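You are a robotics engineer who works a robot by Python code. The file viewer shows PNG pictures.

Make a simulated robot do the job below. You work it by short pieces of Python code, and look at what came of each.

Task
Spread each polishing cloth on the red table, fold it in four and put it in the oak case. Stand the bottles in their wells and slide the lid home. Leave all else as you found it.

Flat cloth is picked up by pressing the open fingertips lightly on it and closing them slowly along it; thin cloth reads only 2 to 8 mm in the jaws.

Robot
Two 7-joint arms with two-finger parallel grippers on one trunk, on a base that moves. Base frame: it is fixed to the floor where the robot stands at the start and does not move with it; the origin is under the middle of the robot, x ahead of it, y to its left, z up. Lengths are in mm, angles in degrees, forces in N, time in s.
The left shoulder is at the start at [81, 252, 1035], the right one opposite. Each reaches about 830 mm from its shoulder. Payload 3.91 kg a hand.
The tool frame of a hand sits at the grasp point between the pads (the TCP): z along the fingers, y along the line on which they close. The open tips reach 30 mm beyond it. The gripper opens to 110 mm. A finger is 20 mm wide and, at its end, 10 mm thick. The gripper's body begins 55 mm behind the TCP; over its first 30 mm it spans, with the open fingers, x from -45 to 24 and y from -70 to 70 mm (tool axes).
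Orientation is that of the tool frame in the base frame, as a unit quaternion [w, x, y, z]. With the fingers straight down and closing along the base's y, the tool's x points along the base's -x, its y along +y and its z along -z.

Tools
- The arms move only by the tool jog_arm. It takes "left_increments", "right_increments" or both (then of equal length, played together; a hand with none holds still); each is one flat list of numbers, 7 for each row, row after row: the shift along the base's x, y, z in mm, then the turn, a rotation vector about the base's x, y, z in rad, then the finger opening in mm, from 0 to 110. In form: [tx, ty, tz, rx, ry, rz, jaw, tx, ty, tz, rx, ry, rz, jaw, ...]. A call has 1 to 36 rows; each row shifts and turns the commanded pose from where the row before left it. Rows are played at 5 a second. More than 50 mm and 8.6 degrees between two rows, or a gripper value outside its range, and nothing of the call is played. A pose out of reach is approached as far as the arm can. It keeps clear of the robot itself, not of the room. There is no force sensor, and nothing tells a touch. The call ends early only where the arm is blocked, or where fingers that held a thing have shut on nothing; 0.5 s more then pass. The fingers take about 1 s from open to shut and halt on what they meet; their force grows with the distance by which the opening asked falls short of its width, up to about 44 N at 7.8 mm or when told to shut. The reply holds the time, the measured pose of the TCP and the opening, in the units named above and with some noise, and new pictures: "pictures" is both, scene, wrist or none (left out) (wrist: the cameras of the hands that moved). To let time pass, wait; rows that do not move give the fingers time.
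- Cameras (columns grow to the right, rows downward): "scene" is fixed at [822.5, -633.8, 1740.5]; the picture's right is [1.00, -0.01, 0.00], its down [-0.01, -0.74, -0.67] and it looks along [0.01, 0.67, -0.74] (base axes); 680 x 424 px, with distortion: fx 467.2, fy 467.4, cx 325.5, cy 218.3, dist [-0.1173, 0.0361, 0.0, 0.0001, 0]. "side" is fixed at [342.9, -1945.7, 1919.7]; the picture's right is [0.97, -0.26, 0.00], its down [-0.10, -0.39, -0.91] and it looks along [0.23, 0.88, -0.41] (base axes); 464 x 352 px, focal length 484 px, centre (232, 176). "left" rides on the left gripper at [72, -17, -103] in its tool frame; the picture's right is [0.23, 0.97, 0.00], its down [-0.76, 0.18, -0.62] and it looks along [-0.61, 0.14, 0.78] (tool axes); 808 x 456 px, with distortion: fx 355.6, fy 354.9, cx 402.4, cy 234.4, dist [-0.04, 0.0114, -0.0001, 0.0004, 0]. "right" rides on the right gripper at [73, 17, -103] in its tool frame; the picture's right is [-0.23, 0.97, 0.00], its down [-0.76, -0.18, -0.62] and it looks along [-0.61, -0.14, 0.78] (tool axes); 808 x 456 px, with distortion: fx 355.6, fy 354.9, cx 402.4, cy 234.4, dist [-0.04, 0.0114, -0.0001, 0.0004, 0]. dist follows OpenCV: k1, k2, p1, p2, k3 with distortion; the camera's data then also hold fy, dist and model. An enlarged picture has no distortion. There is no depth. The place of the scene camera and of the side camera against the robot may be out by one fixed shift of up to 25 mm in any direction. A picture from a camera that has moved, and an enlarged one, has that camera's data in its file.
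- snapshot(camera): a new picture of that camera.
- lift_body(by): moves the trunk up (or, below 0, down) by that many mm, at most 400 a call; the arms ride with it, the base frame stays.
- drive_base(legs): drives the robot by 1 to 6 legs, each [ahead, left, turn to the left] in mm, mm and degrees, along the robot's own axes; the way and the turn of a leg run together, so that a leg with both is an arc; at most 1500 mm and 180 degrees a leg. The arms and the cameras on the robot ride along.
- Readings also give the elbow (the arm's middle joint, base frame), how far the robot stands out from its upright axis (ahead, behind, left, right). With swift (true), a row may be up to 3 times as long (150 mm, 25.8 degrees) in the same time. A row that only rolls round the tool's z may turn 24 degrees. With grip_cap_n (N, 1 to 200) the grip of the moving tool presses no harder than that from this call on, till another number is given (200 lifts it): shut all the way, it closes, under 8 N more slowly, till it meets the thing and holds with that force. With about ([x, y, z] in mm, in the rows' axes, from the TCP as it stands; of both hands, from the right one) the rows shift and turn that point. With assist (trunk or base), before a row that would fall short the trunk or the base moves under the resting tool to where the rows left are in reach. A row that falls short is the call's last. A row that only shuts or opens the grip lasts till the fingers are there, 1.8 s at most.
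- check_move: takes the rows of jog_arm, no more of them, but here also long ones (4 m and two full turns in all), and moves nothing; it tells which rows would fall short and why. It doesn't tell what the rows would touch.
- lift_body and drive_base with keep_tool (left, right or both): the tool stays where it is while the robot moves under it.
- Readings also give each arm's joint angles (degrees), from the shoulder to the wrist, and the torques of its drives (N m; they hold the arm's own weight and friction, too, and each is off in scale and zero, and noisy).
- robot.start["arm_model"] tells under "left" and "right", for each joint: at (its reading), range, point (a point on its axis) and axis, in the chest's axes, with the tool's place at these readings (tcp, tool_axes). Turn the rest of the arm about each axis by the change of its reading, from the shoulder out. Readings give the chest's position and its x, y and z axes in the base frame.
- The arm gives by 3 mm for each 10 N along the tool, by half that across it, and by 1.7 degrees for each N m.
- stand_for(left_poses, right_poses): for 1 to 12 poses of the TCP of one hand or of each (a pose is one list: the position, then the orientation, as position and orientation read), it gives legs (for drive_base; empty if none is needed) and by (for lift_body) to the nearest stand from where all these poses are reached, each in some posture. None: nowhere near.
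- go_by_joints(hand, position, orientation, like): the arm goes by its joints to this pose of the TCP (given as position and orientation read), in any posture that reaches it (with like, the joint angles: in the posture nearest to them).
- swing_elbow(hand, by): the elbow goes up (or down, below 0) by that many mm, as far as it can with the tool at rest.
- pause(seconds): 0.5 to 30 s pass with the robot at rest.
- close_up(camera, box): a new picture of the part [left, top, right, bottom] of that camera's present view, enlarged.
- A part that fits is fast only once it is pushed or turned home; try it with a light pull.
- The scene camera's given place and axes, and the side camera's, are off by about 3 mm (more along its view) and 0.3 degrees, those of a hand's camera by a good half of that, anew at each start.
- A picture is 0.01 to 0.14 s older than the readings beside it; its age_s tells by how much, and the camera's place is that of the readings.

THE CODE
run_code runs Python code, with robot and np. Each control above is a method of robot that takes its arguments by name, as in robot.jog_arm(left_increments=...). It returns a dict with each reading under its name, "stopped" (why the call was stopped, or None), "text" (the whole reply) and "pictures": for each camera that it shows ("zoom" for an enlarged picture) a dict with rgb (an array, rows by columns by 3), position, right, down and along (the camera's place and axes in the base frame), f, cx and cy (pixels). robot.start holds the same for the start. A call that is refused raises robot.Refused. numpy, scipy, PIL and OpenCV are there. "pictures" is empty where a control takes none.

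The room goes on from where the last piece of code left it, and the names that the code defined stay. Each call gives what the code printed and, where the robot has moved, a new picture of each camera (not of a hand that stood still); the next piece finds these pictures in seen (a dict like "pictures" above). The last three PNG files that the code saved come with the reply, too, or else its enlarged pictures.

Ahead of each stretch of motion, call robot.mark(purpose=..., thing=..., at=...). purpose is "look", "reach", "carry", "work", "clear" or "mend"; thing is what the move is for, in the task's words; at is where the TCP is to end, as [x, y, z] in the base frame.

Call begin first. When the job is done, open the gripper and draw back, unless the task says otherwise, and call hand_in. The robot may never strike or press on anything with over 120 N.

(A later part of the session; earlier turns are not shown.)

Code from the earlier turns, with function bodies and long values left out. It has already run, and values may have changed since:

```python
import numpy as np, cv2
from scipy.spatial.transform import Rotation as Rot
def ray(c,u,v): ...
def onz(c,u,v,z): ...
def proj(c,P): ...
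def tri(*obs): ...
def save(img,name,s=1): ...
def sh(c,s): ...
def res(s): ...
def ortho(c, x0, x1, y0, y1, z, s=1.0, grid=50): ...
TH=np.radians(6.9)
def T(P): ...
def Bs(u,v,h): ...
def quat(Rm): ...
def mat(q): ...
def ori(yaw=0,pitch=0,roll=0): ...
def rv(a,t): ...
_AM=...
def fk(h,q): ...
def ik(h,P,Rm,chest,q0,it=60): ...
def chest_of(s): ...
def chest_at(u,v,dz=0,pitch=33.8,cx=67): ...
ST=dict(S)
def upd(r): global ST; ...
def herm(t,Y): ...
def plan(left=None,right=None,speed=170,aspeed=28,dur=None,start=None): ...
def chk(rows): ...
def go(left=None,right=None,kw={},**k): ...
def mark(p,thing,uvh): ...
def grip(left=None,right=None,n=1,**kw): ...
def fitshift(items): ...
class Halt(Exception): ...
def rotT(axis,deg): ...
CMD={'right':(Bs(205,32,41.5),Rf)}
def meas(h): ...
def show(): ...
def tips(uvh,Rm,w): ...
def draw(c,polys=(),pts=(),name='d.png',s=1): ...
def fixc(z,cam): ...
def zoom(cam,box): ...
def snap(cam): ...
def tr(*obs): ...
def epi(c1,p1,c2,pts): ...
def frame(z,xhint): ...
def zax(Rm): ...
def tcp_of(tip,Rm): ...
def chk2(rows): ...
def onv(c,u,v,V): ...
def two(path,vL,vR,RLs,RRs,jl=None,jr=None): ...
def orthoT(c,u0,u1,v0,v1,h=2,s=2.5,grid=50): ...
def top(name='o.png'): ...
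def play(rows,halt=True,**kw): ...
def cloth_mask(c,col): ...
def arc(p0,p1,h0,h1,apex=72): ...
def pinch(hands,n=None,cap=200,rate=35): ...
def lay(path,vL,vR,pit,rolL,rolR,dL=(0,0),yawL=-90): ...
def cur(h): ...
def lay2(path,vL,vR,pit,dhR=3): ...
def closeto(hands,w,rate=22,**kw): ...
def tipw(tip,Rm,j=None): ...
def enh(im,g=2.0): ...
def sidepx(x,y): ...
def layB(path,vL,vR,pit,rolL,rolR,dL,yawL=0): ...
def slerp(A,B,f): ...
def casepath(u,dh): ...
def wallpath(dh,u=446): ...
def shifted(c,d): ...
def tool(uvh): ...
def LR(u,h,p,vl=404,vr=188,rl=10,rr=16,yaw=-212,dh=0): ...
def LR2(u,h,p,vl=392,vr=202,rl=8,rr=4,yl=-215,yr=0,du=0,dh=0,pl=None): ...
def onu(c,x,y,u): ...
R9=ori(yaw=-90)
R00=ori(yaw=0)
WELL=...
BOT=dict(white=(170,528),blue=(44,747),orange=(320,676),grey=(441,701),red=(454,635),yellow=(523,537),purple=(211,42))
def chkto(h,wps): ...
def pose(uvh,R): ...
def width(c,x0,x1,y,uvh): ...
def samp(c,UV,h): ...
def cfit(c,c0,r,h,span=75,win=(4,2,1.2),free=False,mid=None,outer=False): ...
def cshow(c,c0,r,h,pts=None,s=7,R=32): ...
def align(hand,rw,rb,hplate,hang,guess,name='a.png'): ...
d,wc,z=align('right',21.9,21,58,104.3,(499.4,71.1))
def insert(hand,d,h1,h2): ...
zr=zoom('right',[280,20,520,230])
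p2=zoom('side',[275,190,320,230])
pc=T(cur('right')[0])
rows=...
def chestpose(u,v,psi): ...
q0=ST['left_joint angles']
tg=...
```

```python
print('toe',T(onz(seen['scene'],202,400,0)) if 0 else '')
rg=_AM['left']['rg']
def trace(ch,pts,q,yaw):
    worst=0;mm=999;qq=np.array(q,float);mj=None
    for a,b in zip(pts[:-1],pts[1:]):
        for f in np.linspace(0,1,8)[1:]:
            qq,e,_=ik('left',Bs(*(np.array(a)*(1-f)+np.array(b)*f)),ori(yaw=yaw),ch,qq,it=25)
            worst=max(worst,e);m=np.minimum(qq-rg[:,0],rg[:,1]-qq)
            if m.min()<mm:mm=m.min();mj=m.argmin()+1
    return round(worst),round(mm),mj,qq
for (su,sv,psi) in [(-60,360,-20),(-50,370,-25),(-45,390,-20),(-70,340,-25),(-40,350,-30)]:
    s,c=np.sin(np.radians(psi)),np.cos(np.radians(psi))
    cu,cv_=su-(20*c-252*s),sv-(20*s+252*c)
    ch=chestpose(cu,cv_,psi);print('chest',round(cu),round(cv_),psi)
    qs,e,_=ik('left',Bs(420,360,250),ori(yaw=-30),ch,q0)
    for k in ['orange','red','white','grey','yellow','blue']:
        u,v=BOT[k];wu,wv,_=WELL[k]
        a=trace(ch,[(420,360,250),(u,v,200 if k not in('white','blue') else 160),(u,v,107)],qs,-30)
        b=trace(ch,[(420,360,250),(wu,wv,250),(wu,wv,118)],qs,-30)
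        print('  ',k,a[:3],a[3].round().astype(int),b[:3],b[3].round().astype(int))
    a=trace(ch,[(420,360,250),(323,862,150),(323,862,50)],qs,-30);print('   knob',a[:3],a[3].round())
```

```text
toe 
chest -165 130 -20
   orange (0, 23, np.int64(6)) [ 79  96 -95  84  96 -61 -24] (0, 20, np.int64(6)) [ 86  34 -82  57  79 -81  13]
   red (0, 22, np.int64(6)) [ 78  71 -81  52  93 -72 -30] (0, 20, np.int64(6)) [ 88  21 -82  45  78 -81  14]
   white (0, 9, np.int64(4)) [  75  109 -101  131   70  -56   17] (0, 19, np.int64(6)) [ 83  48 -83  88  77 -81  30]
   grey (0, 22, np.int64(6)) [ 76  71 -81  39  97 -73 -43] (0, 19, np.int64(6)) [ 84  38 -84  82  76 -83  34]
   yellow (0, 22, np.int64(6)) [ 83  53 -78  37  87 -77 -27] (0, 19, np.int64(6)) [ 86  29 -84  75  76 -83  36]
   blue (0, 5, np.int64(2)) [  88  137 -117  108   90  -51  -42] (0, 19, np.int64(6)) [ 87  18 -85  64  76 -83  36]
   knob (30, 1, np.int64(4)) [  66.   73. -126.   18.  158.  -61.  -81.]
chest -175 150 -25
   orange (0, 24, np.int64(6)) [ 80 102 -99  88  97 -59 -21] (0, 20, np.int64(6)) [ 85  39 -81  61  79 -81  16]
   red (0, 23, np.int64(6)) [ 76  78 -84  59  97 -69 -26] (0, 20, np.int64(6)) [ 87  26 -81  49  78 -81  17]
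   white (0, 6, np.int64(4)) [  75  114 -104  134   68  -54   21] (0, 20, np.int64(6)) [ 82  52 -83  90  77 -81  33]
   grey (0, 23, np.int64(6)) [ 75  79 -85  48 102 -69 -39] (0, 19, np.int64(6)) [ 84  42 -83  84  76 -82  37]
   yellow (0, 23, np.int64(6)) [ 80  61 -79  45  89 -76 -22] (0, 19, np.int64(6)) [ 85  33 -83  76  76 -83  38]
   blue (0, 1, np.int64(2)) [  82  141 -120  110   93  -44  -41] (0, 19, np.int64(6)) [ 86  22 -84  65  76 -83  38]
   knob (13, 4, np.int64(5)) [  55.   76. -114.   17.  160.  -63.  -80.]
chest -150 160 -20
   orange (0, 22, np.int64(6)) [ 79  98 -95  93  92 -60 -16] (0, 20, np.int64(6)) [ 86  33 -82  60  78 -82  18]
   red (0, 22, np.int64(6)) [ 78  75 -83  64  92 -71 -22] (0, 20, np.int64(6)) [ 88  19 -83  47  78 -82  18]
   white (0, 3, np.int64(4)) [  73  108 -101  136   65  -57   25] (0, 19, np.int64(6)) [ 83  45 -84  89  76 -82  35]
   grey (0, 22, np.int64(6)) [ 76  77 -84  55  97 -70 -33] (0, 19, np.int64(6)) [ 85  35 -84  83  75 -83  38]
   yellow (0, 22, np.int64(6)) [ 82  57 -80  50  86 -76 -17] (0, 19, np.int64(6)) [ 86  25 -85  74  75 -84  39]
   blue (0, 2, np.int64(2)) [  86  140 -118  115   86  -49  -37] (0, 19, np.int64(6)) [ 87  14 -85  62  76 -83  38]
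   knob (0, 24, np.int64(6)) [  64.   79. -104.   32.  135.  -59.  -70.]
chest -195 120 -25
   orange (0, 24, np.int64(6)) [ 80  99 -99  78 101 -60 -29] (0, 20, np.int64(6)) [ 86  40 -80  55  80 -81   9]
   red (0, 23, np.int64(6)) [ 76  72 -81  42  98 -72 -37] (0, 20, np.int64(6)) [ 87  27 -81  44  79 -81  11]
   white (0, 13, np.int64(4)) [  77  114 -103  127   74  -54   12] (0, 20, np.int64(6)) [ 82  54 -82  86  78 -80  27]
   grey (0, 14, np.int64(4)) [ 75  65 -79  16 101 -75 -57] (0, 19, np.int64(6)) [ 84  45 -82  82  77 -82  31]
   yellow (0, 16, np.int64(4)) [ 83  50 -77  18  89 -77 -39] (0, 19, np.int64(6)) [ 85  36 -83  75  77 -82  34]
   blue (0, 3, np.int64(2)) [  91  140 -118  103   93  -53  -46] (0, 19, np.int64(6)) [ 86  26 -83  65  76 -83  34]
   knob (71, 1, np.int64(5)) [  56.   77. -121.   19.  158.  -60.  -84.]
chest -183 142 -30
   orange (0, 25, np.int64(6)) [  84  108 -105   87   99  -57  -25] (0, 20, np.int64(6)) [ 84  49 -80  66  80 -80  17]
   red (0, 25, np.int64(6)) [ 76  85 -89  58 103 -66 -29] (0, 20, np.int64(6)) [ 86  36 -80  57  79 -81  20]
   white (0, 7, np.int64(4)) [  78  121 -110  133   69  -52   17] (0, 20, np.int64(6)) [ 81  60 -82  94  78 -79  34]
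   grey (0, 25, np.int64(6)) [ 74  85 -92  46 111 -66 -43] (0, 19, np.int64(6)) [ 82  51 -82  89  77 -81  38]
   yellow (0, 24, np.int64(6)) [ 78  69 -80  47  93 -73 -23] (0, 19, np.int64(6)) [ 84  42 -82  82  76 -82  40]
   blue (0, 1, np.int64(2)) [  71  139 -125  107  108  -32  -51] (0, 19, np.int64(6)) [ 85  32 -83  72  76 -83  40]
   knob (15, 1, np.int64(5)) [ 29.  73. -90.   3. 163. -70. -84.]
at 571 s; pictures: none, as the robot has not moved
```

```python
RAD=dict(orange=26,red=23.5,purple=21,white=18.5,grey=16.5,yellow=14.5,blue=12.5)
NAME=dict(orange='SHELLAC',red='GARNET',purple='SPIRIT',white='PUMICE',grey='TRIPOLI',yellow='OIL',blue='WATER')
def look_bottle(k,guess,name='a.png'):
    z=zoom('left',[290,10,520,200])
    f=cfit(z,guess,RAD[k],3+5.3,span=60,win=(5,2.5,1.2))
    c=cfit(z,f[0],11.2,87.5+5.3,span=179,win=(2.5,1.5,1))
    save(np.hstack([cshow(z,f[0],RAD[k],8.3),cshow(z,c[0],11.2,92.8)]),name)
    print('tcp',T(meas('left')[0]).round(1),'foot',f[0].round(1),round(f[2],2),'cap',c[0].round(1),round(c[2],2))
    return f[0],c[0]
u,v=BOT['grey'];u-=3.5;v-=1.5
mark('reach','TRIPOLI bottle',(u,v,107.2))
rows=plan(left=[((432,560,222),R00,52),((u,v-8,185),R00,56),((u,v,150),R00,56)],speed=[200,170,70])
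if chk2(rows):
    play(rows);show();fb,cb=look_bottle('grey',(u,v))
```

```text
13 every row is in reach
left uvh [436.6 699.4 150.4] err [-0.9 -0.1  0.4] z [-0.0, -0.0, -1.0] y [0.0, 1.0, -0.0] w 55.6 q [ 86.  50. -79.  76.  80. -84.  24.] elb [147.3 799.6 375.9] tq [16.7  3.   8.5  0.3 -0.1 -0.1 -0. ]
right uvh [250.  -19.2 262.3] err [0.  0.8 0.3] z [0.0, 0.17, -0.99] y [1.0, 0.0, 0.0] w 42.4 q [ 95.  78. -79. 126. -84.  86. -42.] elb [  22.8 -260.1  432.8] tq [ 9.7  1.4  8.   1.   0.1 -0.1 -0.1]
t 574.5 base [452.7, -118.7, 6.9] chest [-97.4 310.  447.4] [0.97, 0.12, -0.23]
tcp [436.6 699.4 150.4] foot [437.1 701.5] 0.0 cap [436.1 700.8] 0.1
at 574 s; pictures: scene, left, side, a.png
```

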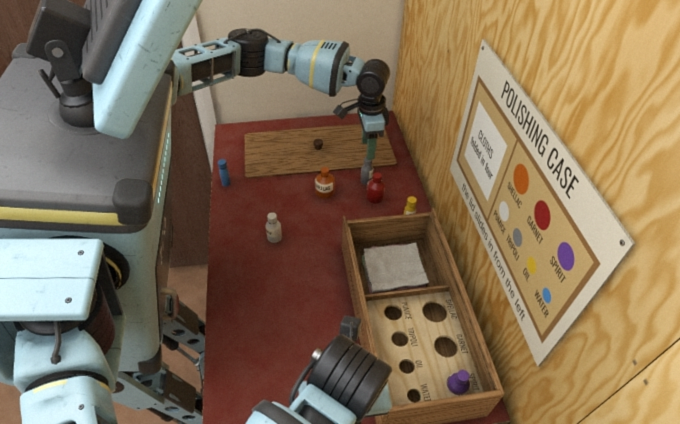

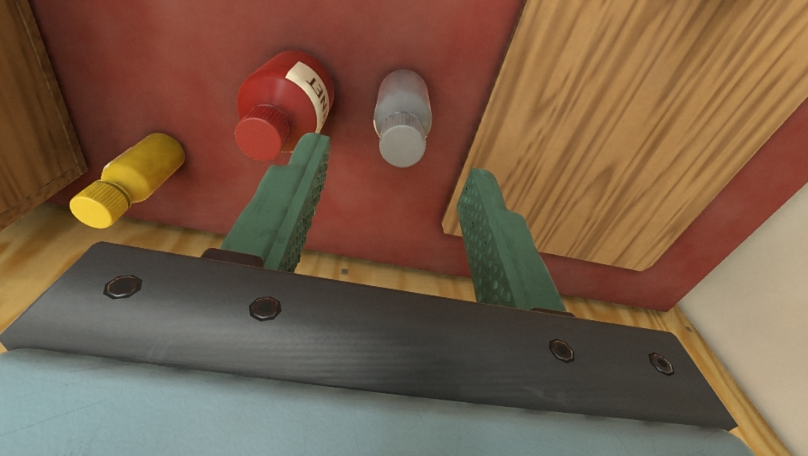

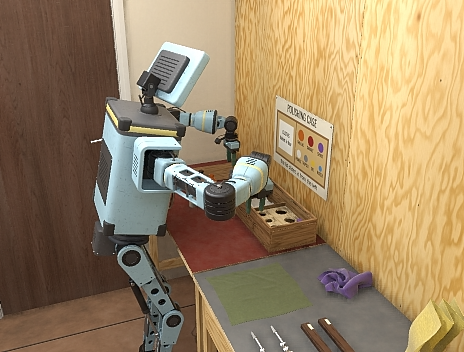

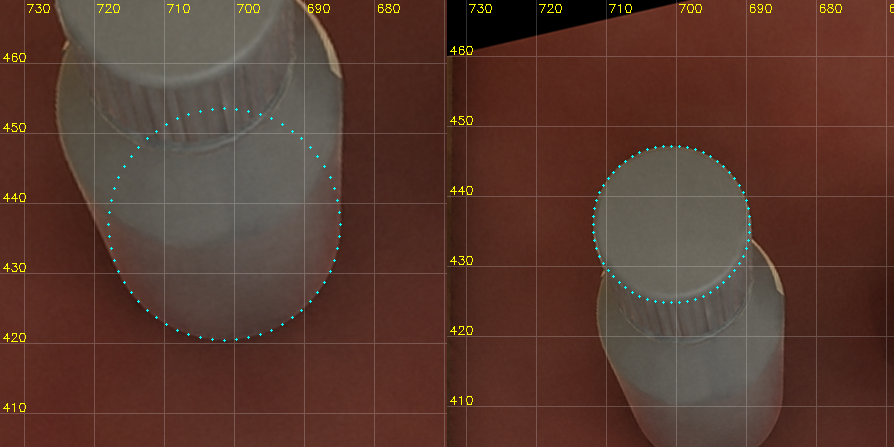

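```python
def take(k,target,R,jaw=44):
    pc=T(cur('left')[0]);pm=T(meas('left')[0]);u,v=pc[:2]+np.array(target)-pm[:2]
    play(plan(left=[((u,v,126),R,jaw+6),((u,v,107.2),R,jaw)],speed=[60,40]))
    e=T(meas('left')[0])-np.array([u,v,107.2]);print('at cap err',e.round(1))
    if abs(e[2])>1.5: raise Halt('not down')
    grip(left=0,grip_cap_n=25);hg=T(meas('left')[0])[2];w=ST['left_gripper_width'];print('width',w,'h',round(hg,1))
    if not 19<w<24: raise Halt('width')
    return u,v,hg
u,v,hg=take('grey',(fb+cb)/2,R00)
mark('carry','TRIPOLI bottle',(406,178,118))
rows=plan(left=[((u,v,170),R00,None),((u-15,v-20,225),R00,None),((385,615,256),R00,None)],speed=[100,140,150])
if chk2(rows):play(rows)
show()
```

```text
at cap err [-1.   0.4 -0.3]
width 21.3 h 106.7
9 every row is in reach
left uvh [383.6 615.2 255.8] err [-1.4  0.2 -0.2] z [0.0, 0.0, -1.0] y [0.0, 1.0, 0.0] w 21.3 q [ 94.  53. -77.  98.  85. -97.  45.] elb [145.  808.9 413.2] tq [15.2  0.8  9.3 -0.7  0.1 -0.1 -0.1]
right uvh [250.  -19.1 262.2] err [0.  0.9 0.2] z [0.0, 0.17, -0.99] y [1.0, 0.0, 0.0] w 42.4 q [ 95.  78. -79. 126. -84.  86. -42.] elb [  22.8 -260.1  432.8] tq [10.   1.8  8.3  0.9  0.1 -0.1 -0.1]
t 579.8 base [452.7, -118.7, 6.9] chest [-97.1 310.1 447.3] [0.97, 0.12, -0.23]
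at 580 s; pictures: scene, left, side
```

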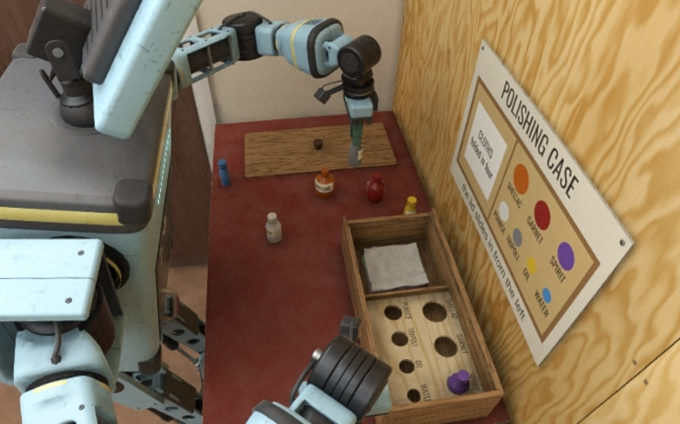

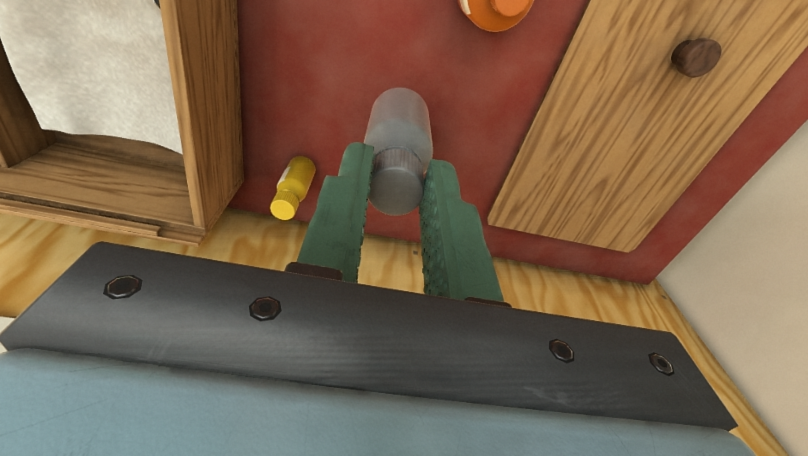

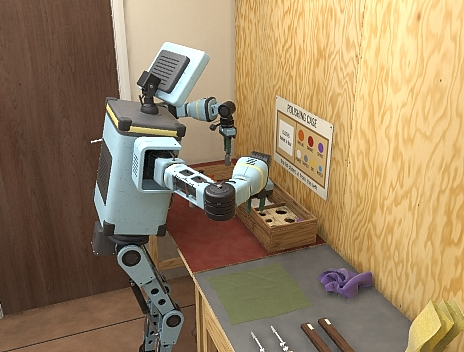

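```python
r=upd(robot.drive_base(legs=[[-26,-165,-20]]));CMD.clear();print(r['stopped']);show()
print([l for l in r['text'].split('\n') if not l.startswith(('left_','right_'))])
```

```text
STOPPED stopped in leg 1: the robot was blocked (the scanner: something stands in the base's way); the commanded pose is now the measured one
stopped in leg 1: the robot was blocked (the scanner: something stands in the base's way); the commanded pose is now the measured one
left uvh [384.  615.3 255.6] err  z [0.0, 0.0, -1.0] y [0.0, 1.0, 0.0] w 21.3 q [ 94.  52. -77.  98.  85. -97.  44.] elb [145.  808.9 413.2] tq [15.9  1.1  9.3 -0.8 -0.  -0.2 -0.1]
right uvh [250.  -19.1 262.3] err  z [0.0, 0.17, -0.99] y [1.0, 0.0, 0.0] w 42.4 q [ 95.  78. -79. 126. -84.  86. -42.] elb [  22.8 -260.1  432.8] tq [ 9.8  1.7  8.   0.9  0.1 -0.  -0.1]
t 581.4 base [452.7, -118.7, 6.8] chest [-97.2 310.1 447.3] [0.97, 0.12, -0.23]
['time: 581.4', 'trunk travel left (down, up): [-488.0, 26.0]', 'robot x, y, heading: [452.7, -118.7, 6.8]', 'stands out: [540.0, 280.0, 570.0, 640.0]', 'chest position: [462.2, -113.2, 1240.3]', 'chest axes: [[0.9657, 0.1177, -0.2314], [-0.121, 0.9927, 0.0], [0.2297, 0.028, 0.9729]]', "stopped in leg 1: the robot was blocked (the scanner: something stands in the base's way); the commanded pose is now the measured one"]
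at 581 s; pictures: scene, side
```

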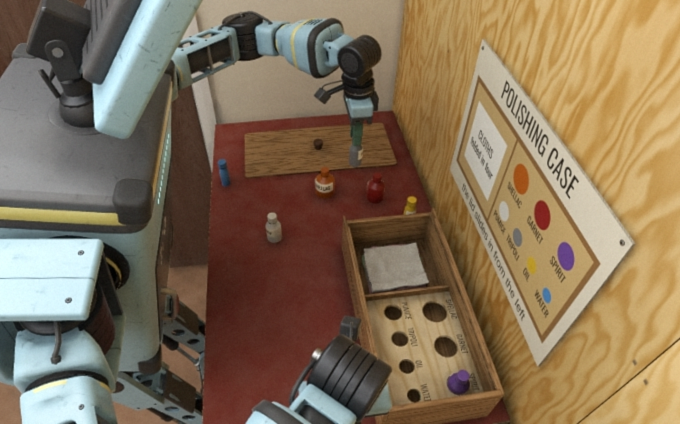

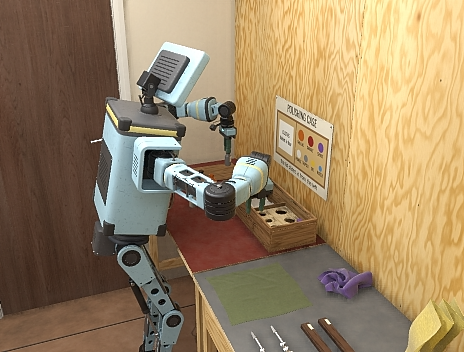

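```python
s=snap('scene')
for p in [(202,393),(202,415),(168,396),(168,418)]:
    print(p,T(onz(s,*p,12)).round(0))
cr=snap('right');save(cr['rgb'],'a.png')
z=zoom('side',[90,250,260,352]);save(z['rgb'],'b.png',2)
```

```text
(202, 393) [-173.  463. -781.]
(202, 415) [-170.  380. -781.]
(168, 396) [-301.  465. -781.]
(168, 418) [-295.  381. -781.]
at 581 s; pictures: a.png, b.png
```

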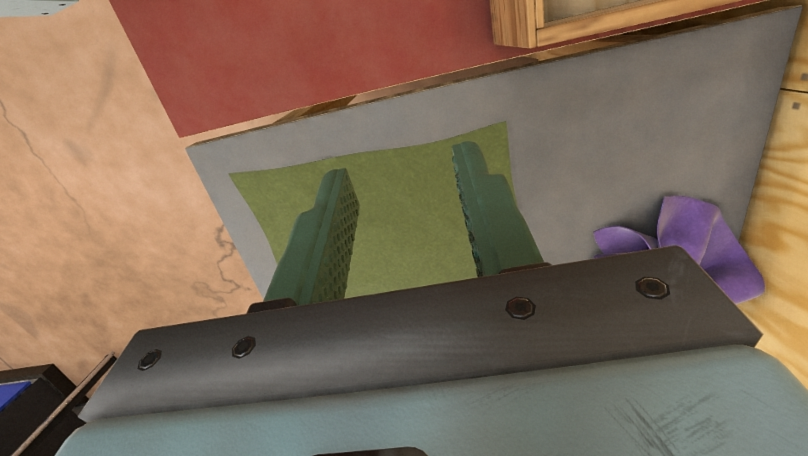

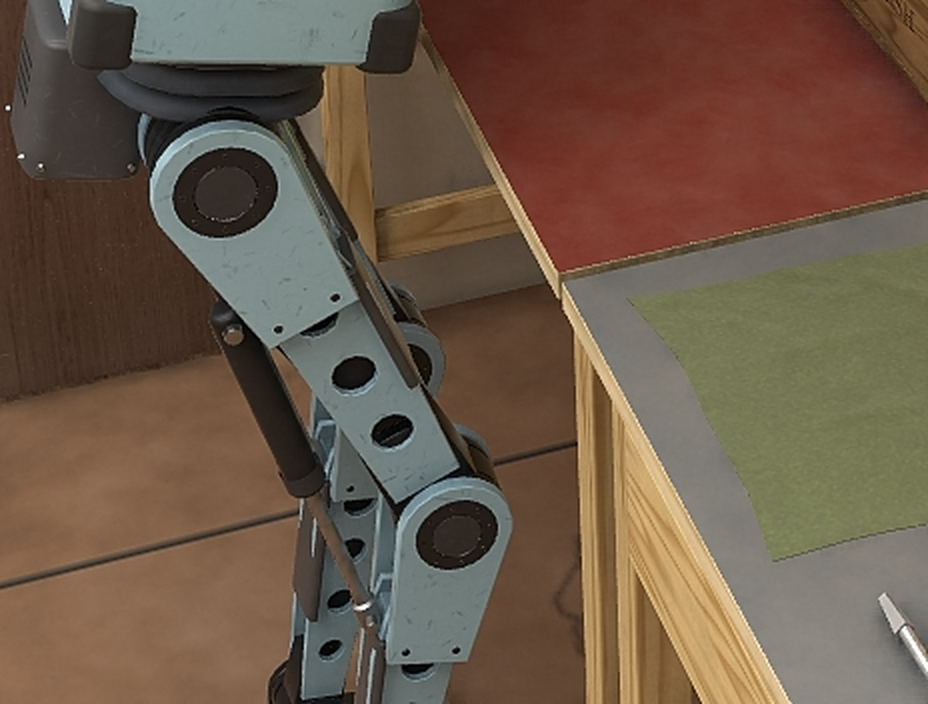

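```python
def chestB(bu,bv,psi,by):
    f=-by/194.;ah=10+57*f;pit=13.4+20.4*f
    Rz=Rot.from_euler('z',TH+np.radians(psi));s,c=np.sin(np.radians(psi)),np.cos(np.radians(psi))
    return Bs(bu+ah*c,bv+ah*s,447+by),(Rz*Rot.from_euler('y',np.radians(pit))).as_matrix()
for (bu,bv,psi,by) in [(-245,170,-30,-150),(-245,170,-30,-80),(-235,165,-30,0),(-235,165,-35,0),(-230,180,-25,-150),(-215,160,-28,0)]:
    ch=chestB(bu,bv,psi,by);print('base',bu,bv,psi,by,'S',T(ch[0]+ch[1]@np.array([20,252,0])).round(0))
    qs,e,_=ik('left',Bs(420,360,250),ori(yaw=-30),ch,q0)
    for k in ['orange','red','white','yellow','blue']:
        u,v=BOT[k];wu,wv,_=WELL[k]
        a=trace(ch,[(420,360,250),(u+(60 if k in('white','blue') else 0),v,200),(u,v,150),(u,v,107)],qs,-30)
        b=trace(ch,[(420,360,250),(wu-4,wv,250),(wu-4,wv,118)],qs,-30)
        print('  ',k,a[:2],int(a[2]),a[3].round().astype(int),b[:2],int(b[2]),b[3].round().astype(int))
    a=trace(ch,[(420,360,250),(323,862,150),(323,862,50)],qs,-30);print('   knob',a[:2],a[3].round())
```

```text
base -245 170 -30 -150 S [-57. 352. 287.]
   orange (0, 1) 6 [124 113 -91  90  88 -94 -24] (0, 2) 6 [115  50 -79  67  84 -96  17]
   red (0, 2) 6 [115  88 -83  60  89 -92 -28] (0, 2) 6 [116  37 -79  58  83 -96  20]
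   white (0, 2) 6 [127 132 -91 138  90 -97   6] (0, 1) 6 [114  62 -79  95  88 -96  33]
   yellow (0, 2) 6 [114  71 -79  48  85 -94 -23] (0, 2) 6 [115  43 -80  83  86 -97  40]
   blue (51, 1) 6 [ 134  146  -85  101   82 -114  -46] (0, 2) 6 [116  33 -81  74  85 -97  41]
   knob (0, 2) [ 117.   95. -109.   26.  109.  -81.  -71.]
base -245 170 -30 -80 S [-74. 362. 360.]
   orange (0, 11) 6 [ 98 109 -93  87  96 -74 -23] (0, 9) 6 [ 99  45 -74  59  79 -91  13]
   red (0, 11) 6 [ 91  83 -77  54  93 -82 -29] (0, 9) 6 [101  32 -75  47  77 -91  14]
   white (0, 8) 4 [ 98 125 -96 135  83 -72  11] (0, 9) 6 [ 95  58 -75  89  81 -91  30]
   yellow (0, 10) 6 [ 96  64 -72  38  83 -86 -27] (0, 9) 6 [ 98  39 -76  76  78 -93  36]
   blue (46, 1) 2 [  54  141 -110  112  137  -28  -67] (0, 9) 6 [100  29 -77  66  77 -92  36]
   knob (5, 8) [  69.   82. -115.   11.  156.  -73.  -79.]
base -235 165 -30 0 S [-83. 369. 442.]
   orange (0, 24) 6 [  81  101 -100   80  101  -59  -24] (0, 20) 6 [ 86  39 -80  47  80 -80   8]
   red (0, 23) 6 [ 75  75 -82  43 100 -71 -34] (0, 20) 6 [ 88  23 -80  30  80 -80   6]
   white (0, 12) 4 [  79  114 -105  129   73  -55   18] (0, 20) 6 [ 82  54 -82  82  79 -80  28]
   yellow (2, 9) 4 [ 83  49 -76  11  89 -77 -40] (0, 20) 6 [ 85  35 -82  67  77 -82  32]
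   blue (0, 1) 2 [  87  142 -119  108   92  -49  -38] (0, 20) 6 [ 87  24 -82  55  77 -82  31]
   knob (52, 1) [  44.   73. -113.    8.  163.  -65.  -83.]
base -235 165 -35 0 S [-66. 355. 442.]
   orange (0, 26) 6 [  85  108 -107   82  102  -57  -26] (0, 20) 6 [ 84  49 -79  57  81 -80  12]
   red (0, 25) 6 [ 74  83 -89  48 107 -67 -34] (0, 20) 6 [ 86  36 -79  46  80 -81  14]
   white (0, 11) 4 [  82  122 -111  130   72  -53   16] (0, 21) 6 [ 81  63 -81  88  80 -78  30]
   yellow (0, 24) 6 [ 78  65 -78  30  94 -75 -31] (0, 19) 6 [ 84  44 -81  75  78 -82  36]
   blue (0, 1) 2 [  73  141 -125  106  108  -33  -48] (0, 19) 6 [ 85  34 -81  65  77 -82  36]
   knob (36, 1) [  80.   90. -146.   37.  163.  -48.  -75.]
base -230 180 -25 -150 S [-59. 378. 287.]
   orange (0, 1) 6 [116 108 -87  94  91 -91 -19] (0, 1) 6 [114  41 -77  64  82 -98  18]
   red (0, 2) 6 [111  82 -78  65  87 -93 -23] (0, 1) 6 [116  27 -78  53  81 -97  19]
   white (0, 1) 6 [119 123 -88 141  92 -91  12] (0, 1) 6 [112  52 -76  93  86 -98  35]
   yellow (0, 2) 6 [113  64 -76  51  83 -95 -19] (0, 1) 6 [114  33 -78  79  84 -98  40]
   blue (34, 1) 2 [ 137  146  -86  112   82 -114  -41] (0, 2) 6 [115  23 -79  68  83 -97  40]
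   knob (0, 2) [111.  97. -97.  43. 102. -80. -60.]
base -215 160 -28 0 S [-71. 369. 442.]
   orange (0, 24) 6 [  81  101 -100   83   99  -59  -23] (0, 20) 6 [ 86  40 -80  54  80 -81  12]
   red (0, 23) 6 [ 76  76 -83  50  98 -70 -31] (0, 20) 6 [ 88  26 -81  40  79 -81  12]
   white (0, 10) 4 [  79  114 -105  131   71  -55   19] (0, 20) 6 [ 82  53 -82  85  78 -80  30]
   yellow (0, 23) 6 [ 81  57 -77  30  89 -76 -30] (0, 19) 6 [ 85  34 -83  71  77 -82  35]
   blue (0, 1) 2 [  86  142 -119  109   91  -48  -39] (0, 19) 6 [ 87  24 -83  60  77 -83  34]
   knob (35, 1) [  43.   71. -110.    3.  163.  -69.  -83.]
at 581 s; pictures: none, as the robot has not moved
```

```python
far=True
for p in [(110,358),(60,378),(20,390)]:
    q=[T(onz(cr,*p,z)).round(0) for z in (0,300,600,900)];print(p,q)
print(T(np.array(cr['position'])).round(0))
```

```text
(110, 358) [array([-1528.,  -986.,  -793.]), array([-1067.,  -724.,  -493.]), array([-606., -462., -193.]), array([-145., -199.,  107.])]
(60, 378) [array([-1917., -1077.,  -793.]), array([-1357.,  -791.,  -493.]), array([-796., -506., -193.]), array([-235., -220.,  107.])]
(20, 390) [array([-2232., -1126.,  -793.]), array([-1590.,  -828.,  -493.]), array([-949., -529., -193.]), array([-307., -231.,  107.])]
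[267.  35. 376.]
at 581 s; pictures: none, as the robot has not moved
```

```python
mark('carry','TRIPOLI bottle',(406,178,118))
r=upd(robot.drive_base(legs=[[-120,0,0],[45,-135,-35]]));CMD.clear();print(r['stopped']);show()
```

```text
STOPPED stopped in leg 2: the robot was blocked (the scanner: something stands in the base's way); the commanded pose is now the measured one
stopped in leg 2: the robot was blocked (the scanner: something stands in the base's way); the commanded pose is now the measured one
left uvh [358.2 289.  255.5] err  z [0.0, 0.0, -1.0] y [0.41, 0.91, 0.0] w 21.3 q [ 94.  52. -77.  98.  85. -97.  44.] elb [220.1 563.  413. ] tq [15.5  0.8  9.3 -0.5  0.  -0.2 -0.1]
right uvh [ -24.4 -235.   262. ] err  z [0.07, 0.15, -0.99] y [0.91, -0.41, 0.0] w 42.4 q [ 95.  78. -79. 126. -84.  86. -42.] elb [-329.8 -361.7  433. ] tq [10.   1.7  8.1  0.7  0.  -0.  -0.1]
t 588.3 base [361.9, -222.4, -17.3] chest [-205.9  207.6  447.3] [0.93, -0.29, -0.23]
at 588 s; pictures: scene, right, left, side
```

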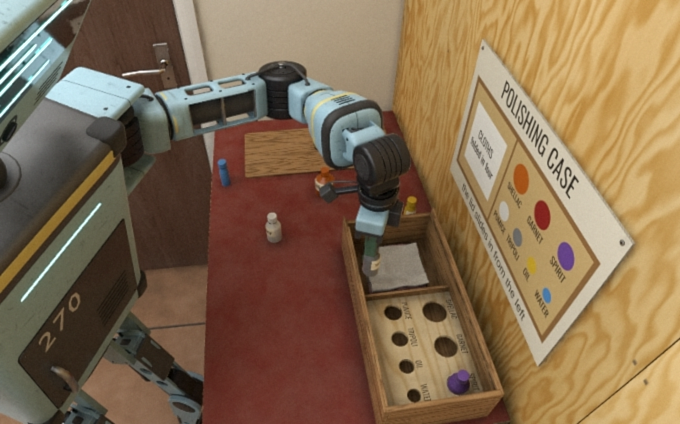

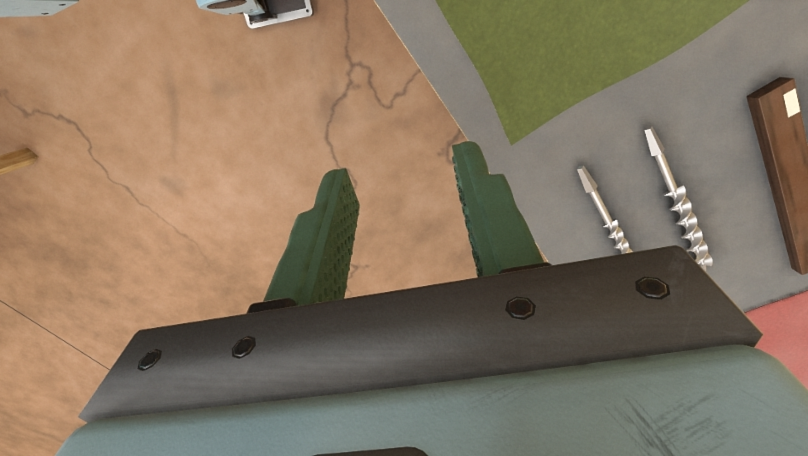

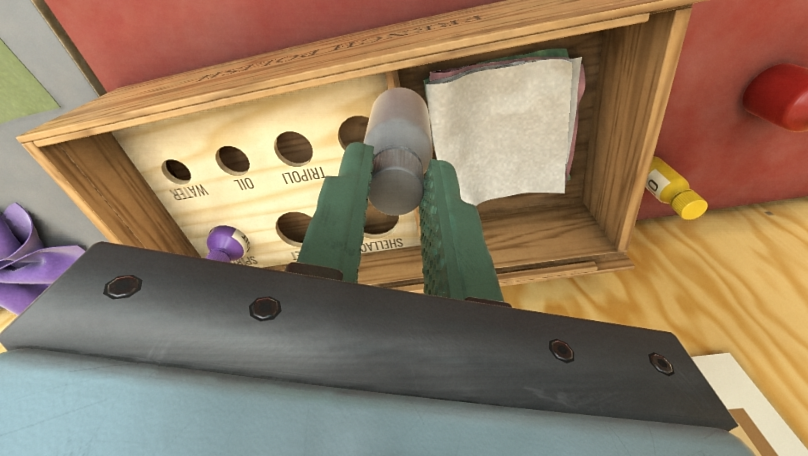

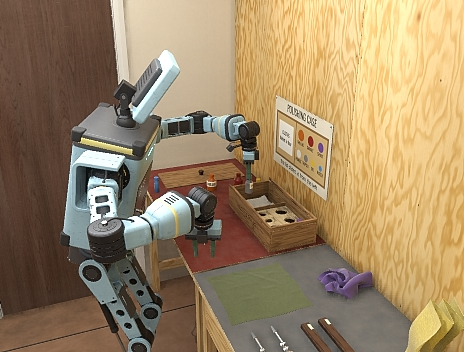

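```python
R25=ori(yaw=-25)
for k in ['grey','yellow','blue','white','orange','red']:
    u,v,_=WELL[k];R=ori(yaw=-90) if k=='blue' else R25
    print(k,'well:',chkto('left',[((u-4,v-2,245),R),((u-4,v-2,115),R)])[:330])
    if k=='grey':continue
    u,v=BOT[k]
    print(k,'bottle:',chkto('left',[((max(u,260),v,230),R),((u-3,v,150),R),((u-3,v,107),R)])[:330])
```

```text
grey well: every row is in reach
yellow well: every row is in reach
yellow bottle: every row is in reach
blue well: every row is in reach
blue bottle: every row is in reach
white well: every row is in reach
white bottle: every row is in reach
orange well: every row is in reach
orange bottle: every row is in reach
red well: left hand would fall short: row 1, 2 (row 1: the arm is stretched; short by 4.0 mm and 0.0 degrees; the last pose is in reach with the trunk moved by -150.0 mm; with assist the robot looks for a place from which the rows are in reach)
red bottle: every row is in reach
at 588 s; pictures: scene, side
```

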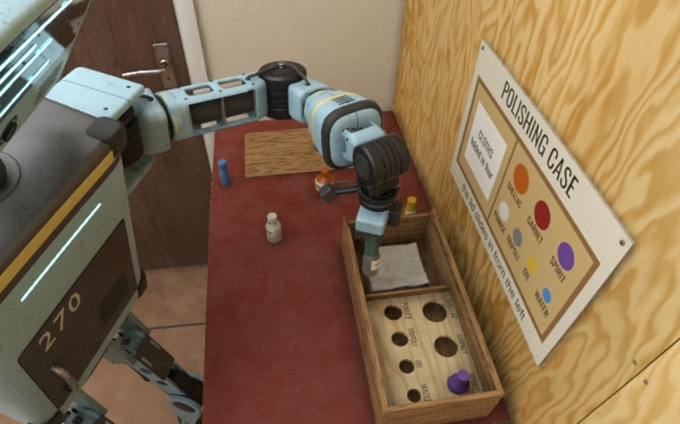

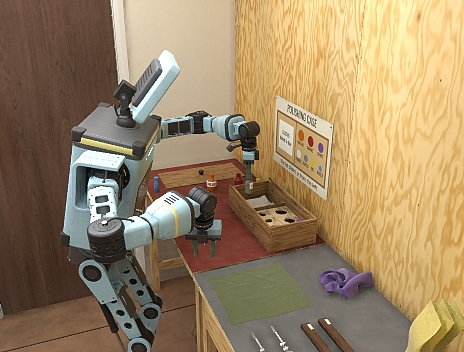

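```python
Rg=ori(yaw=-24)
rows=plan(left=[((398,195,240),Rg,None),((406,178,188),Rg,None)],speed=[140,80])
play(rows);show()
def plate_h(hand,hs=(55,57,59,61)):
    z=zoom(hand,[120,0,700,326]);return z
hang=hg-5.3
z=zoom('left',[290,0,510,160])
save(orthoT(z,360,450,130,230,57.5,6,grid=10),'b.png')
zz=snap('left');save(orthoT(zz,360,540,30,290,57.5,3,grid=50),'c.png')
```

```text
left uvh [406.1 178.4 188.8] err [0.1 0.4 0.8] z [0.0, 0.0, -1.0] y [0.41, 0.91, 0.0] w 21.3 q [ 92.  31. -81.  71.  79. -90.  40.] elb [243.7 441.4 385.1] tq [19.2  0.3  8.3  0.1 -0.  -0.1 -0.1]
right uvh [ -24.5 -235.   262.1] err  z [0.07, 0.15, -0.99] y [0.91, -0.41, 0.0] w 42.4 q [ 95.  78. -79. 126. -84.  86. -42.] elb [-329.8 -361.7  433. ] tq [ 9.7  2.3  8.2  1.   0.1 -0.1 -0.1]
t 590.4 base [361.9, -222.4, -17.3] chest [-205.8  207.5  447. ] [0.93, -0.29, -0.23]
at 590 s; pictures: scene, left, side, b.png, c.png
```

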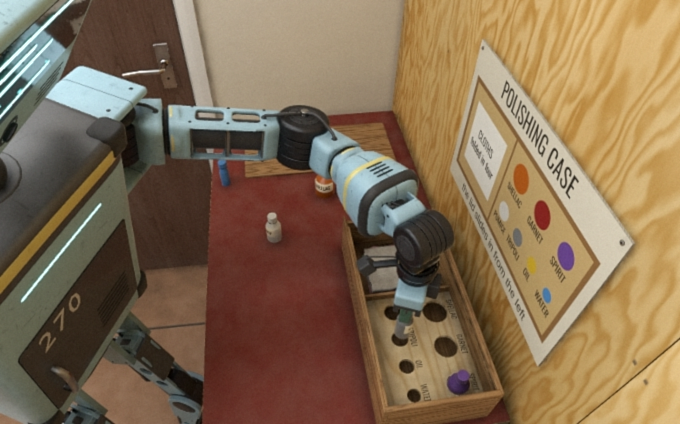

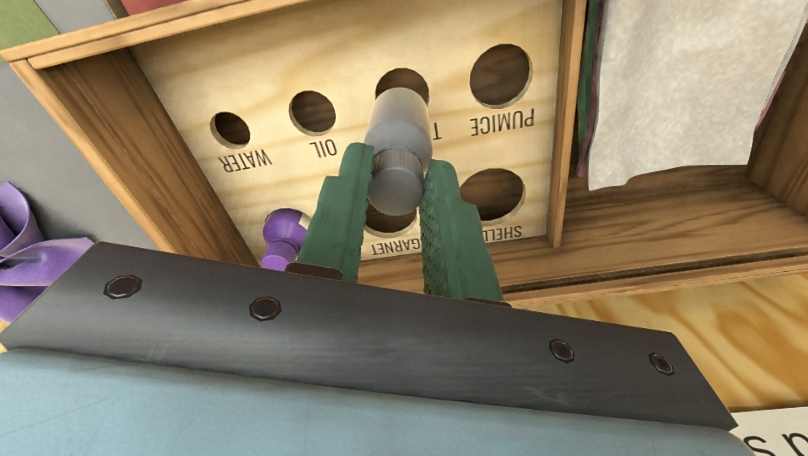

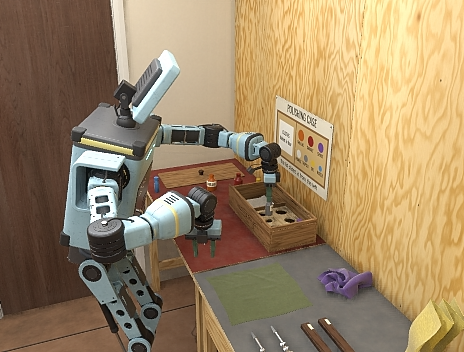

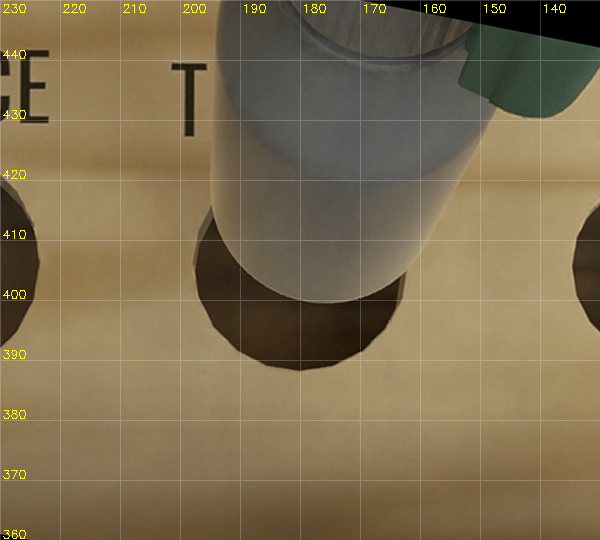

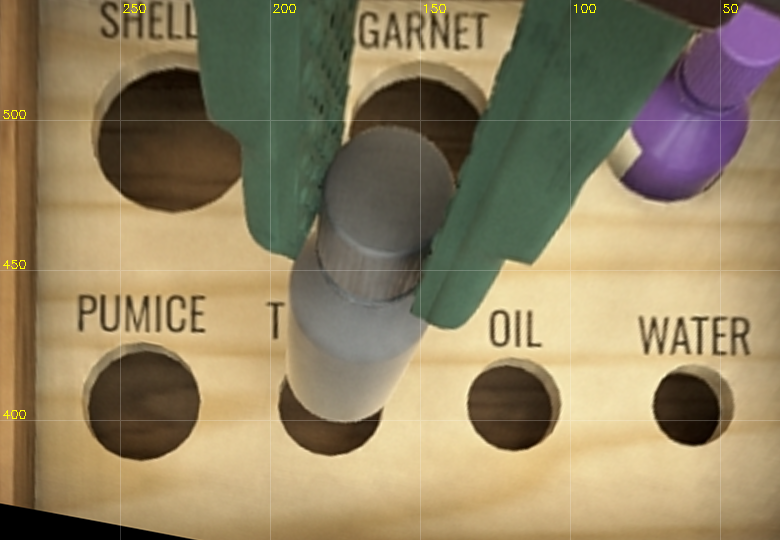

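```python
HP=57.2
def approach(d,hang):
    pc=T(cur('left')[0]);Rm=cur('left')[1];e=T(meas('left')[0])[2]-pc[2];h=HP+hang+4
    play(plan(left=[((pc[0]+d[0],pc[1]+d[1],h+10),Rm,None),((pc[0]+d[0],pc[1]+d[1],h),Rm,None)],speed=[45,30]))
d,wc,z=align('left',17.4,16.5,HP,hang,(405.7,180),'a.png')
if np.abs(d).max()<5:
    approach(d,hang)
    d,wc,z=align('left',17.4,16.5,HP,hang,wc,'b.png');save(z['rgb'],'c.png')
```

```text
tcp [406.1 178.4 188.8] foot [406.9 178.4] 0.0 well [405.9 180.1] 0.05 corr [-1.   1.7] gap 30.2
tcp [405.1 179.7 162.6] foot [405.9 179.6] 0.05 well [405.9 179.9] 0.06 corr [0.  0.3] gap 4.0
at 592 s; pictures: scene, left, side, a.png, b.png, c.png
```

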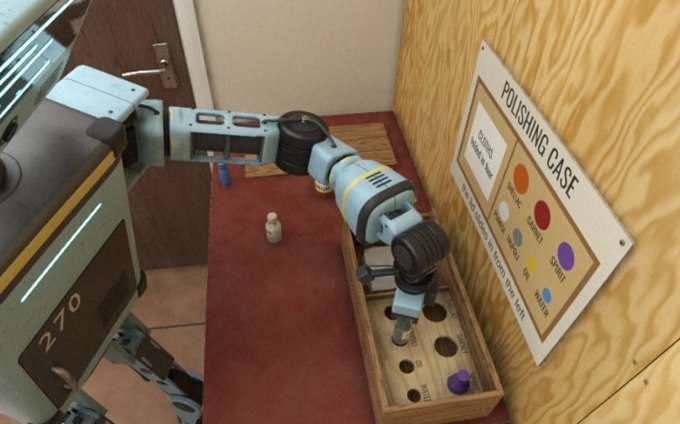

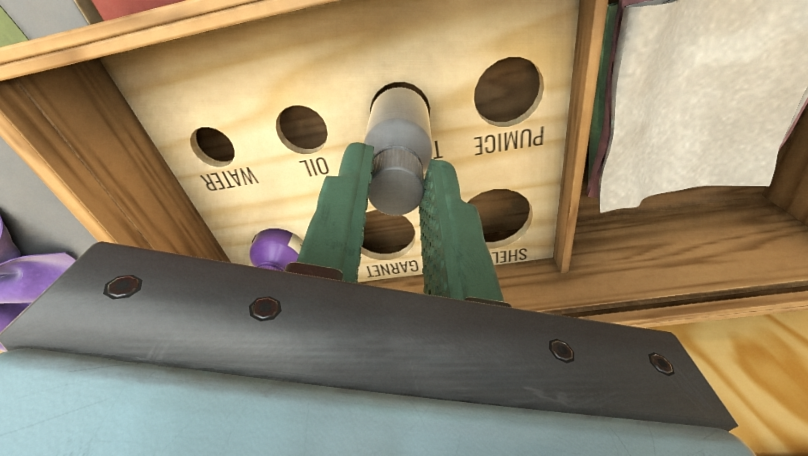

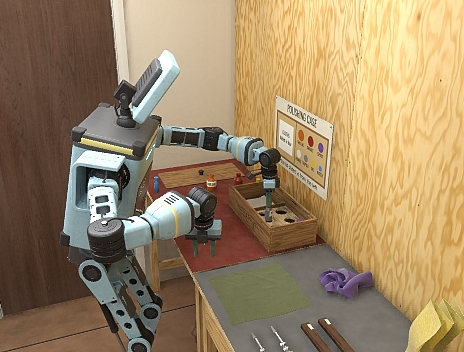

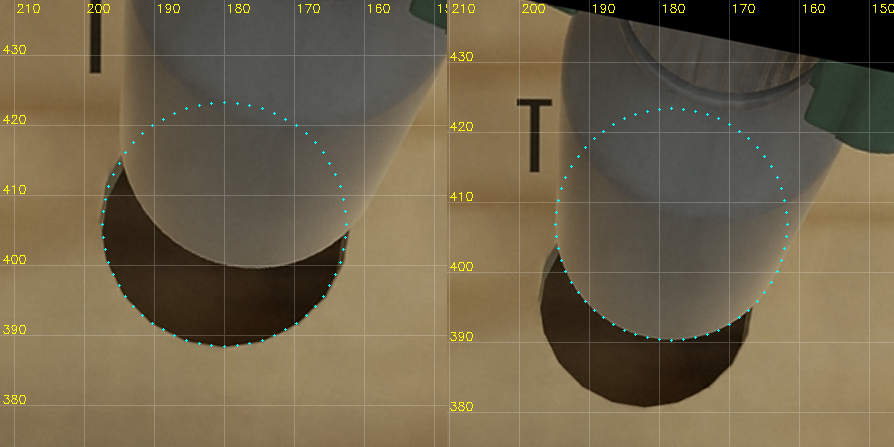

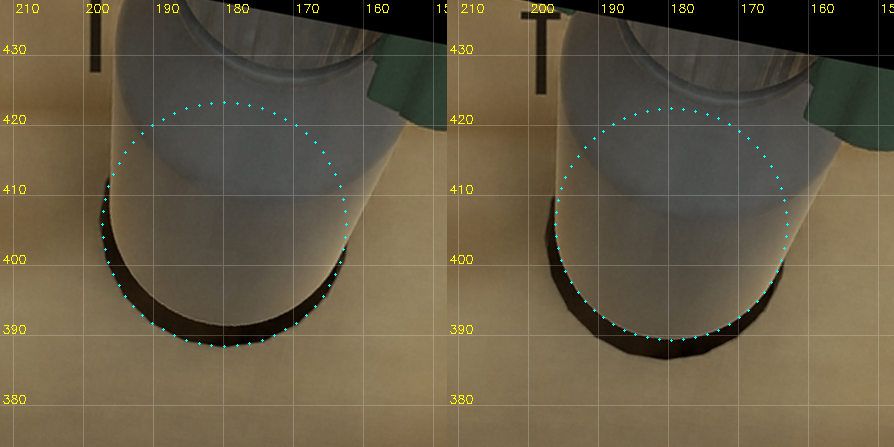

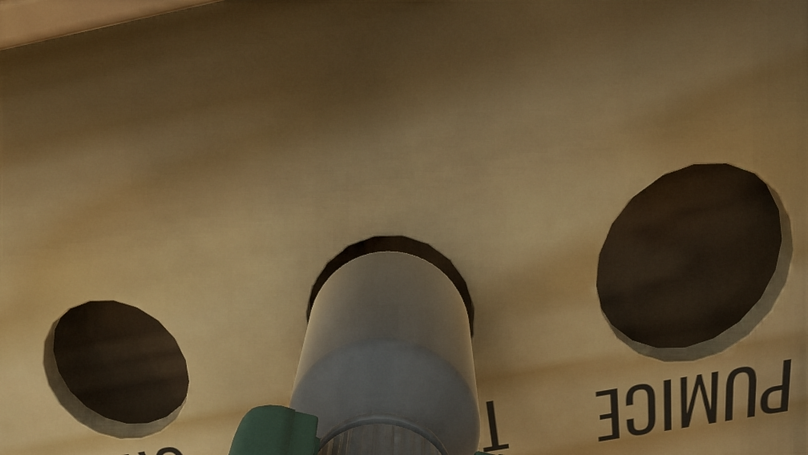

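```python
ok=insert('left',d*0.8,HP+hang-7,HP+hang-41.8)
if ok:
    zin=zoom('left',[280,20,520,230]);save(zin['rgb'],'b.png')
    pc=T(cur('left')[0]);mark('clear','TRIPOLI bottle',(pc[0],pc[1],180))
    grip(left=36)
    u,v=BOT['white'];u-=4;v-=0
    mark('reach','PUMICE bottle',(u,v,107.2))
    rows=plan(left=[((pc[0],pc[1],172),Rg,38),((360,260,215),Rg,48),((215,480,185),Rg,56),((u,v,150),Rg,56)],speed=[90,160,200,90])
    if chk2(rows):
        play(rows);show();fb,cb=look_bottle('white',(u,v))
```

```text
entry err [ 0.2 -0.6 -0.1]
seat err [ 0.3 -0.2  0.3]
18 every row is in reach
left uvh [166.  528.  150.5] err [ 0.  -0.   0.5] z [-0.0, 0.0, -1.0] y [0.41, 0.91, 0.0] w 56.4 q [ 74. 106. -89. 138.  74. -66.  35.] elb [  0.2 750.7 473.1] tq [ 1.2  6.2  7.   0.2 -0.1 -0.1 -0.1]
right uvh [ -24.5 -235.1  262. ] err  z [0.07, 0.15, -0.99] y [0.91, -0.41, 0.0] w 42.4 q [ 95.  78. -79. 126. -84.  86. -42.] elb [-329.9 -362.5  431.9] tq [ 9.6  1.5  8.   0.9  0.1 -0.  -0.1]
t 598.7 base [361.9, -222.4, -17.3] chest [-205.5  207.4  446.4] [0.93, -0.29, -0.23]
tcp [166.  528.  150.5] foot [165.9 527.1] 0.05 cap [165.4 526.8] 0.06
at 599 s; pictures: scene, left, side, b.png, a.png
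```

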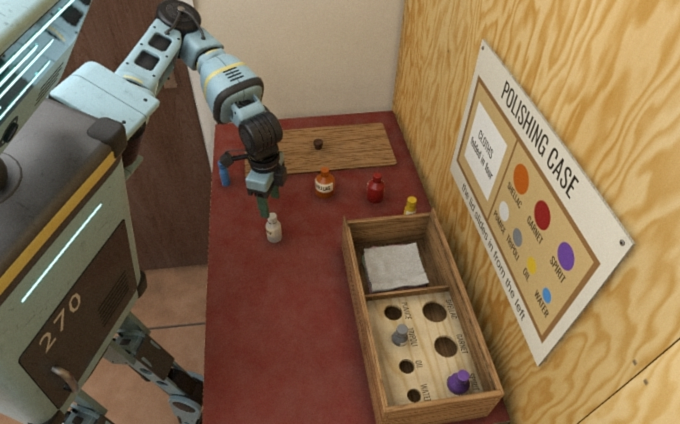

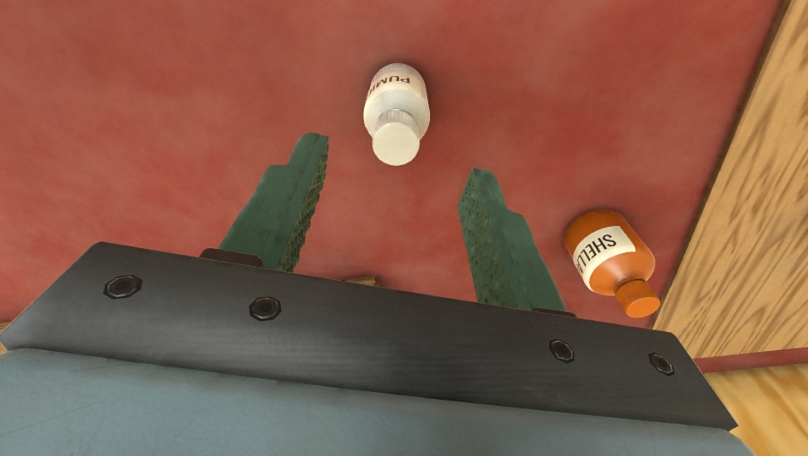

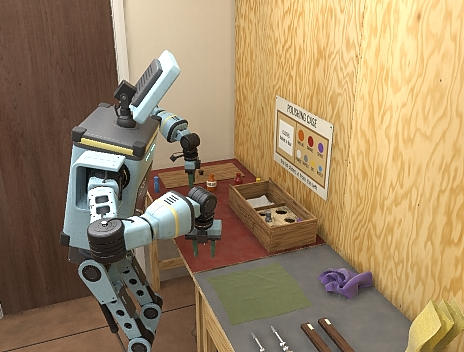

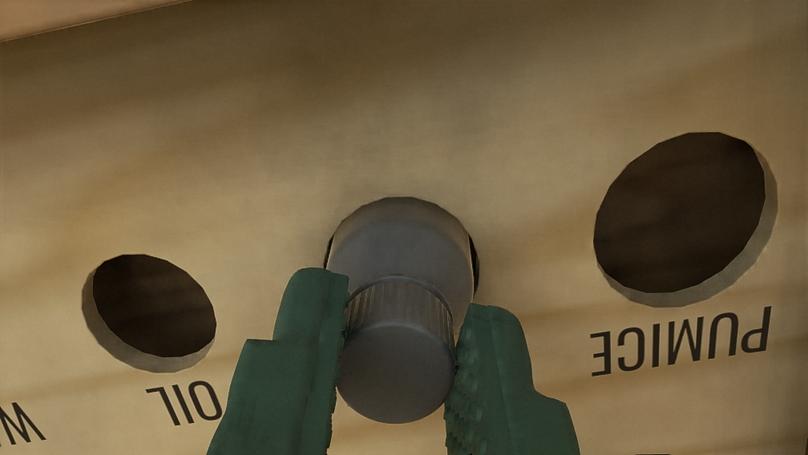

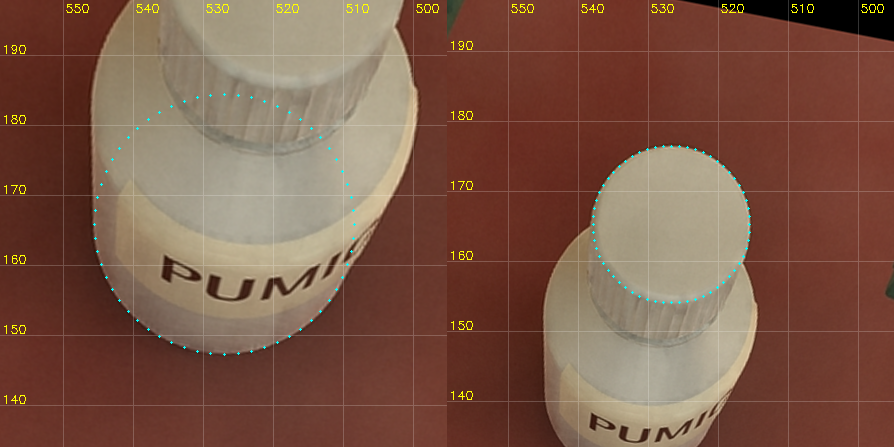

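```python
u,v,hg=take('white',(fb+cb)/2,Rg);hang=hg-5.3
mark('carry','PUMICE bottle',(405,242.5,117))
rows=plan(left=[((u+3,v-2,145),Rg,None),((215,490,205),Rg,None),((300,385,254),Rg,None),((392,260,248),Rg,None),((405,242.5,188),Rg,None)],speed=[90,150,190,190,85])
if chk2(rows):
    play(rows);show()
    d,wc,z=align('left',19.4,18.5,HP,hang,(405.8,242.8),'a.png')
    if np.abs(d).max()<4:
        approach(d,hang)
        d,wc,z=align('left',19.4,18.5,HP,hang,wc,'b.png')
```

```text
at cap err [ 0.1 -0.5  0.3]
width 21.6 h 107.5
17 every row is in reach
left uvh [404.9 242.2 188. ] err [-0.1 -0.3  0. ] z [-0.0, 0.0, -1.0] y [0.41, 0.91, 0.0] w 21.6 q [ 88.  41. -77.  80.  78. -91.  38.] elb [235.6 499.6 378.9] tq [18.3  0.9  8.8 -0.1 -0.1 -0.2 -0. ]
right uvh [ -24.5 -235.   262.1] err  z [0.07, 0.15, -0.99] y [0.91, -0.41, 0.0] w 42.4 q [ 95.  78. -79. 126. -84.  86. -42.] elb [-329.9 -361.7  433. ] tq [ 9.4  2.2  8.   0.6  0.  -0.1 -0.1]
t 605.6 base [361.9, -222.4, -17.3] chest [-205.9  207.5  446.9] [0.93, -0.29, -0.23]
tcp [404.9 242.2 188. ] foot [405.5 242.4] 0.05 well [405.6 243. ] 0.05 corr [0.2 0.5] gap 28.6
tcp [405.5 243.4 163.6] foot [406.2 243.6] 0.05 well [406.  242.8] 0.1 corr [-0.2 -0.8] gap 4.2
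at 607 s; pictures: scene, left, side, a.png, b.png
```

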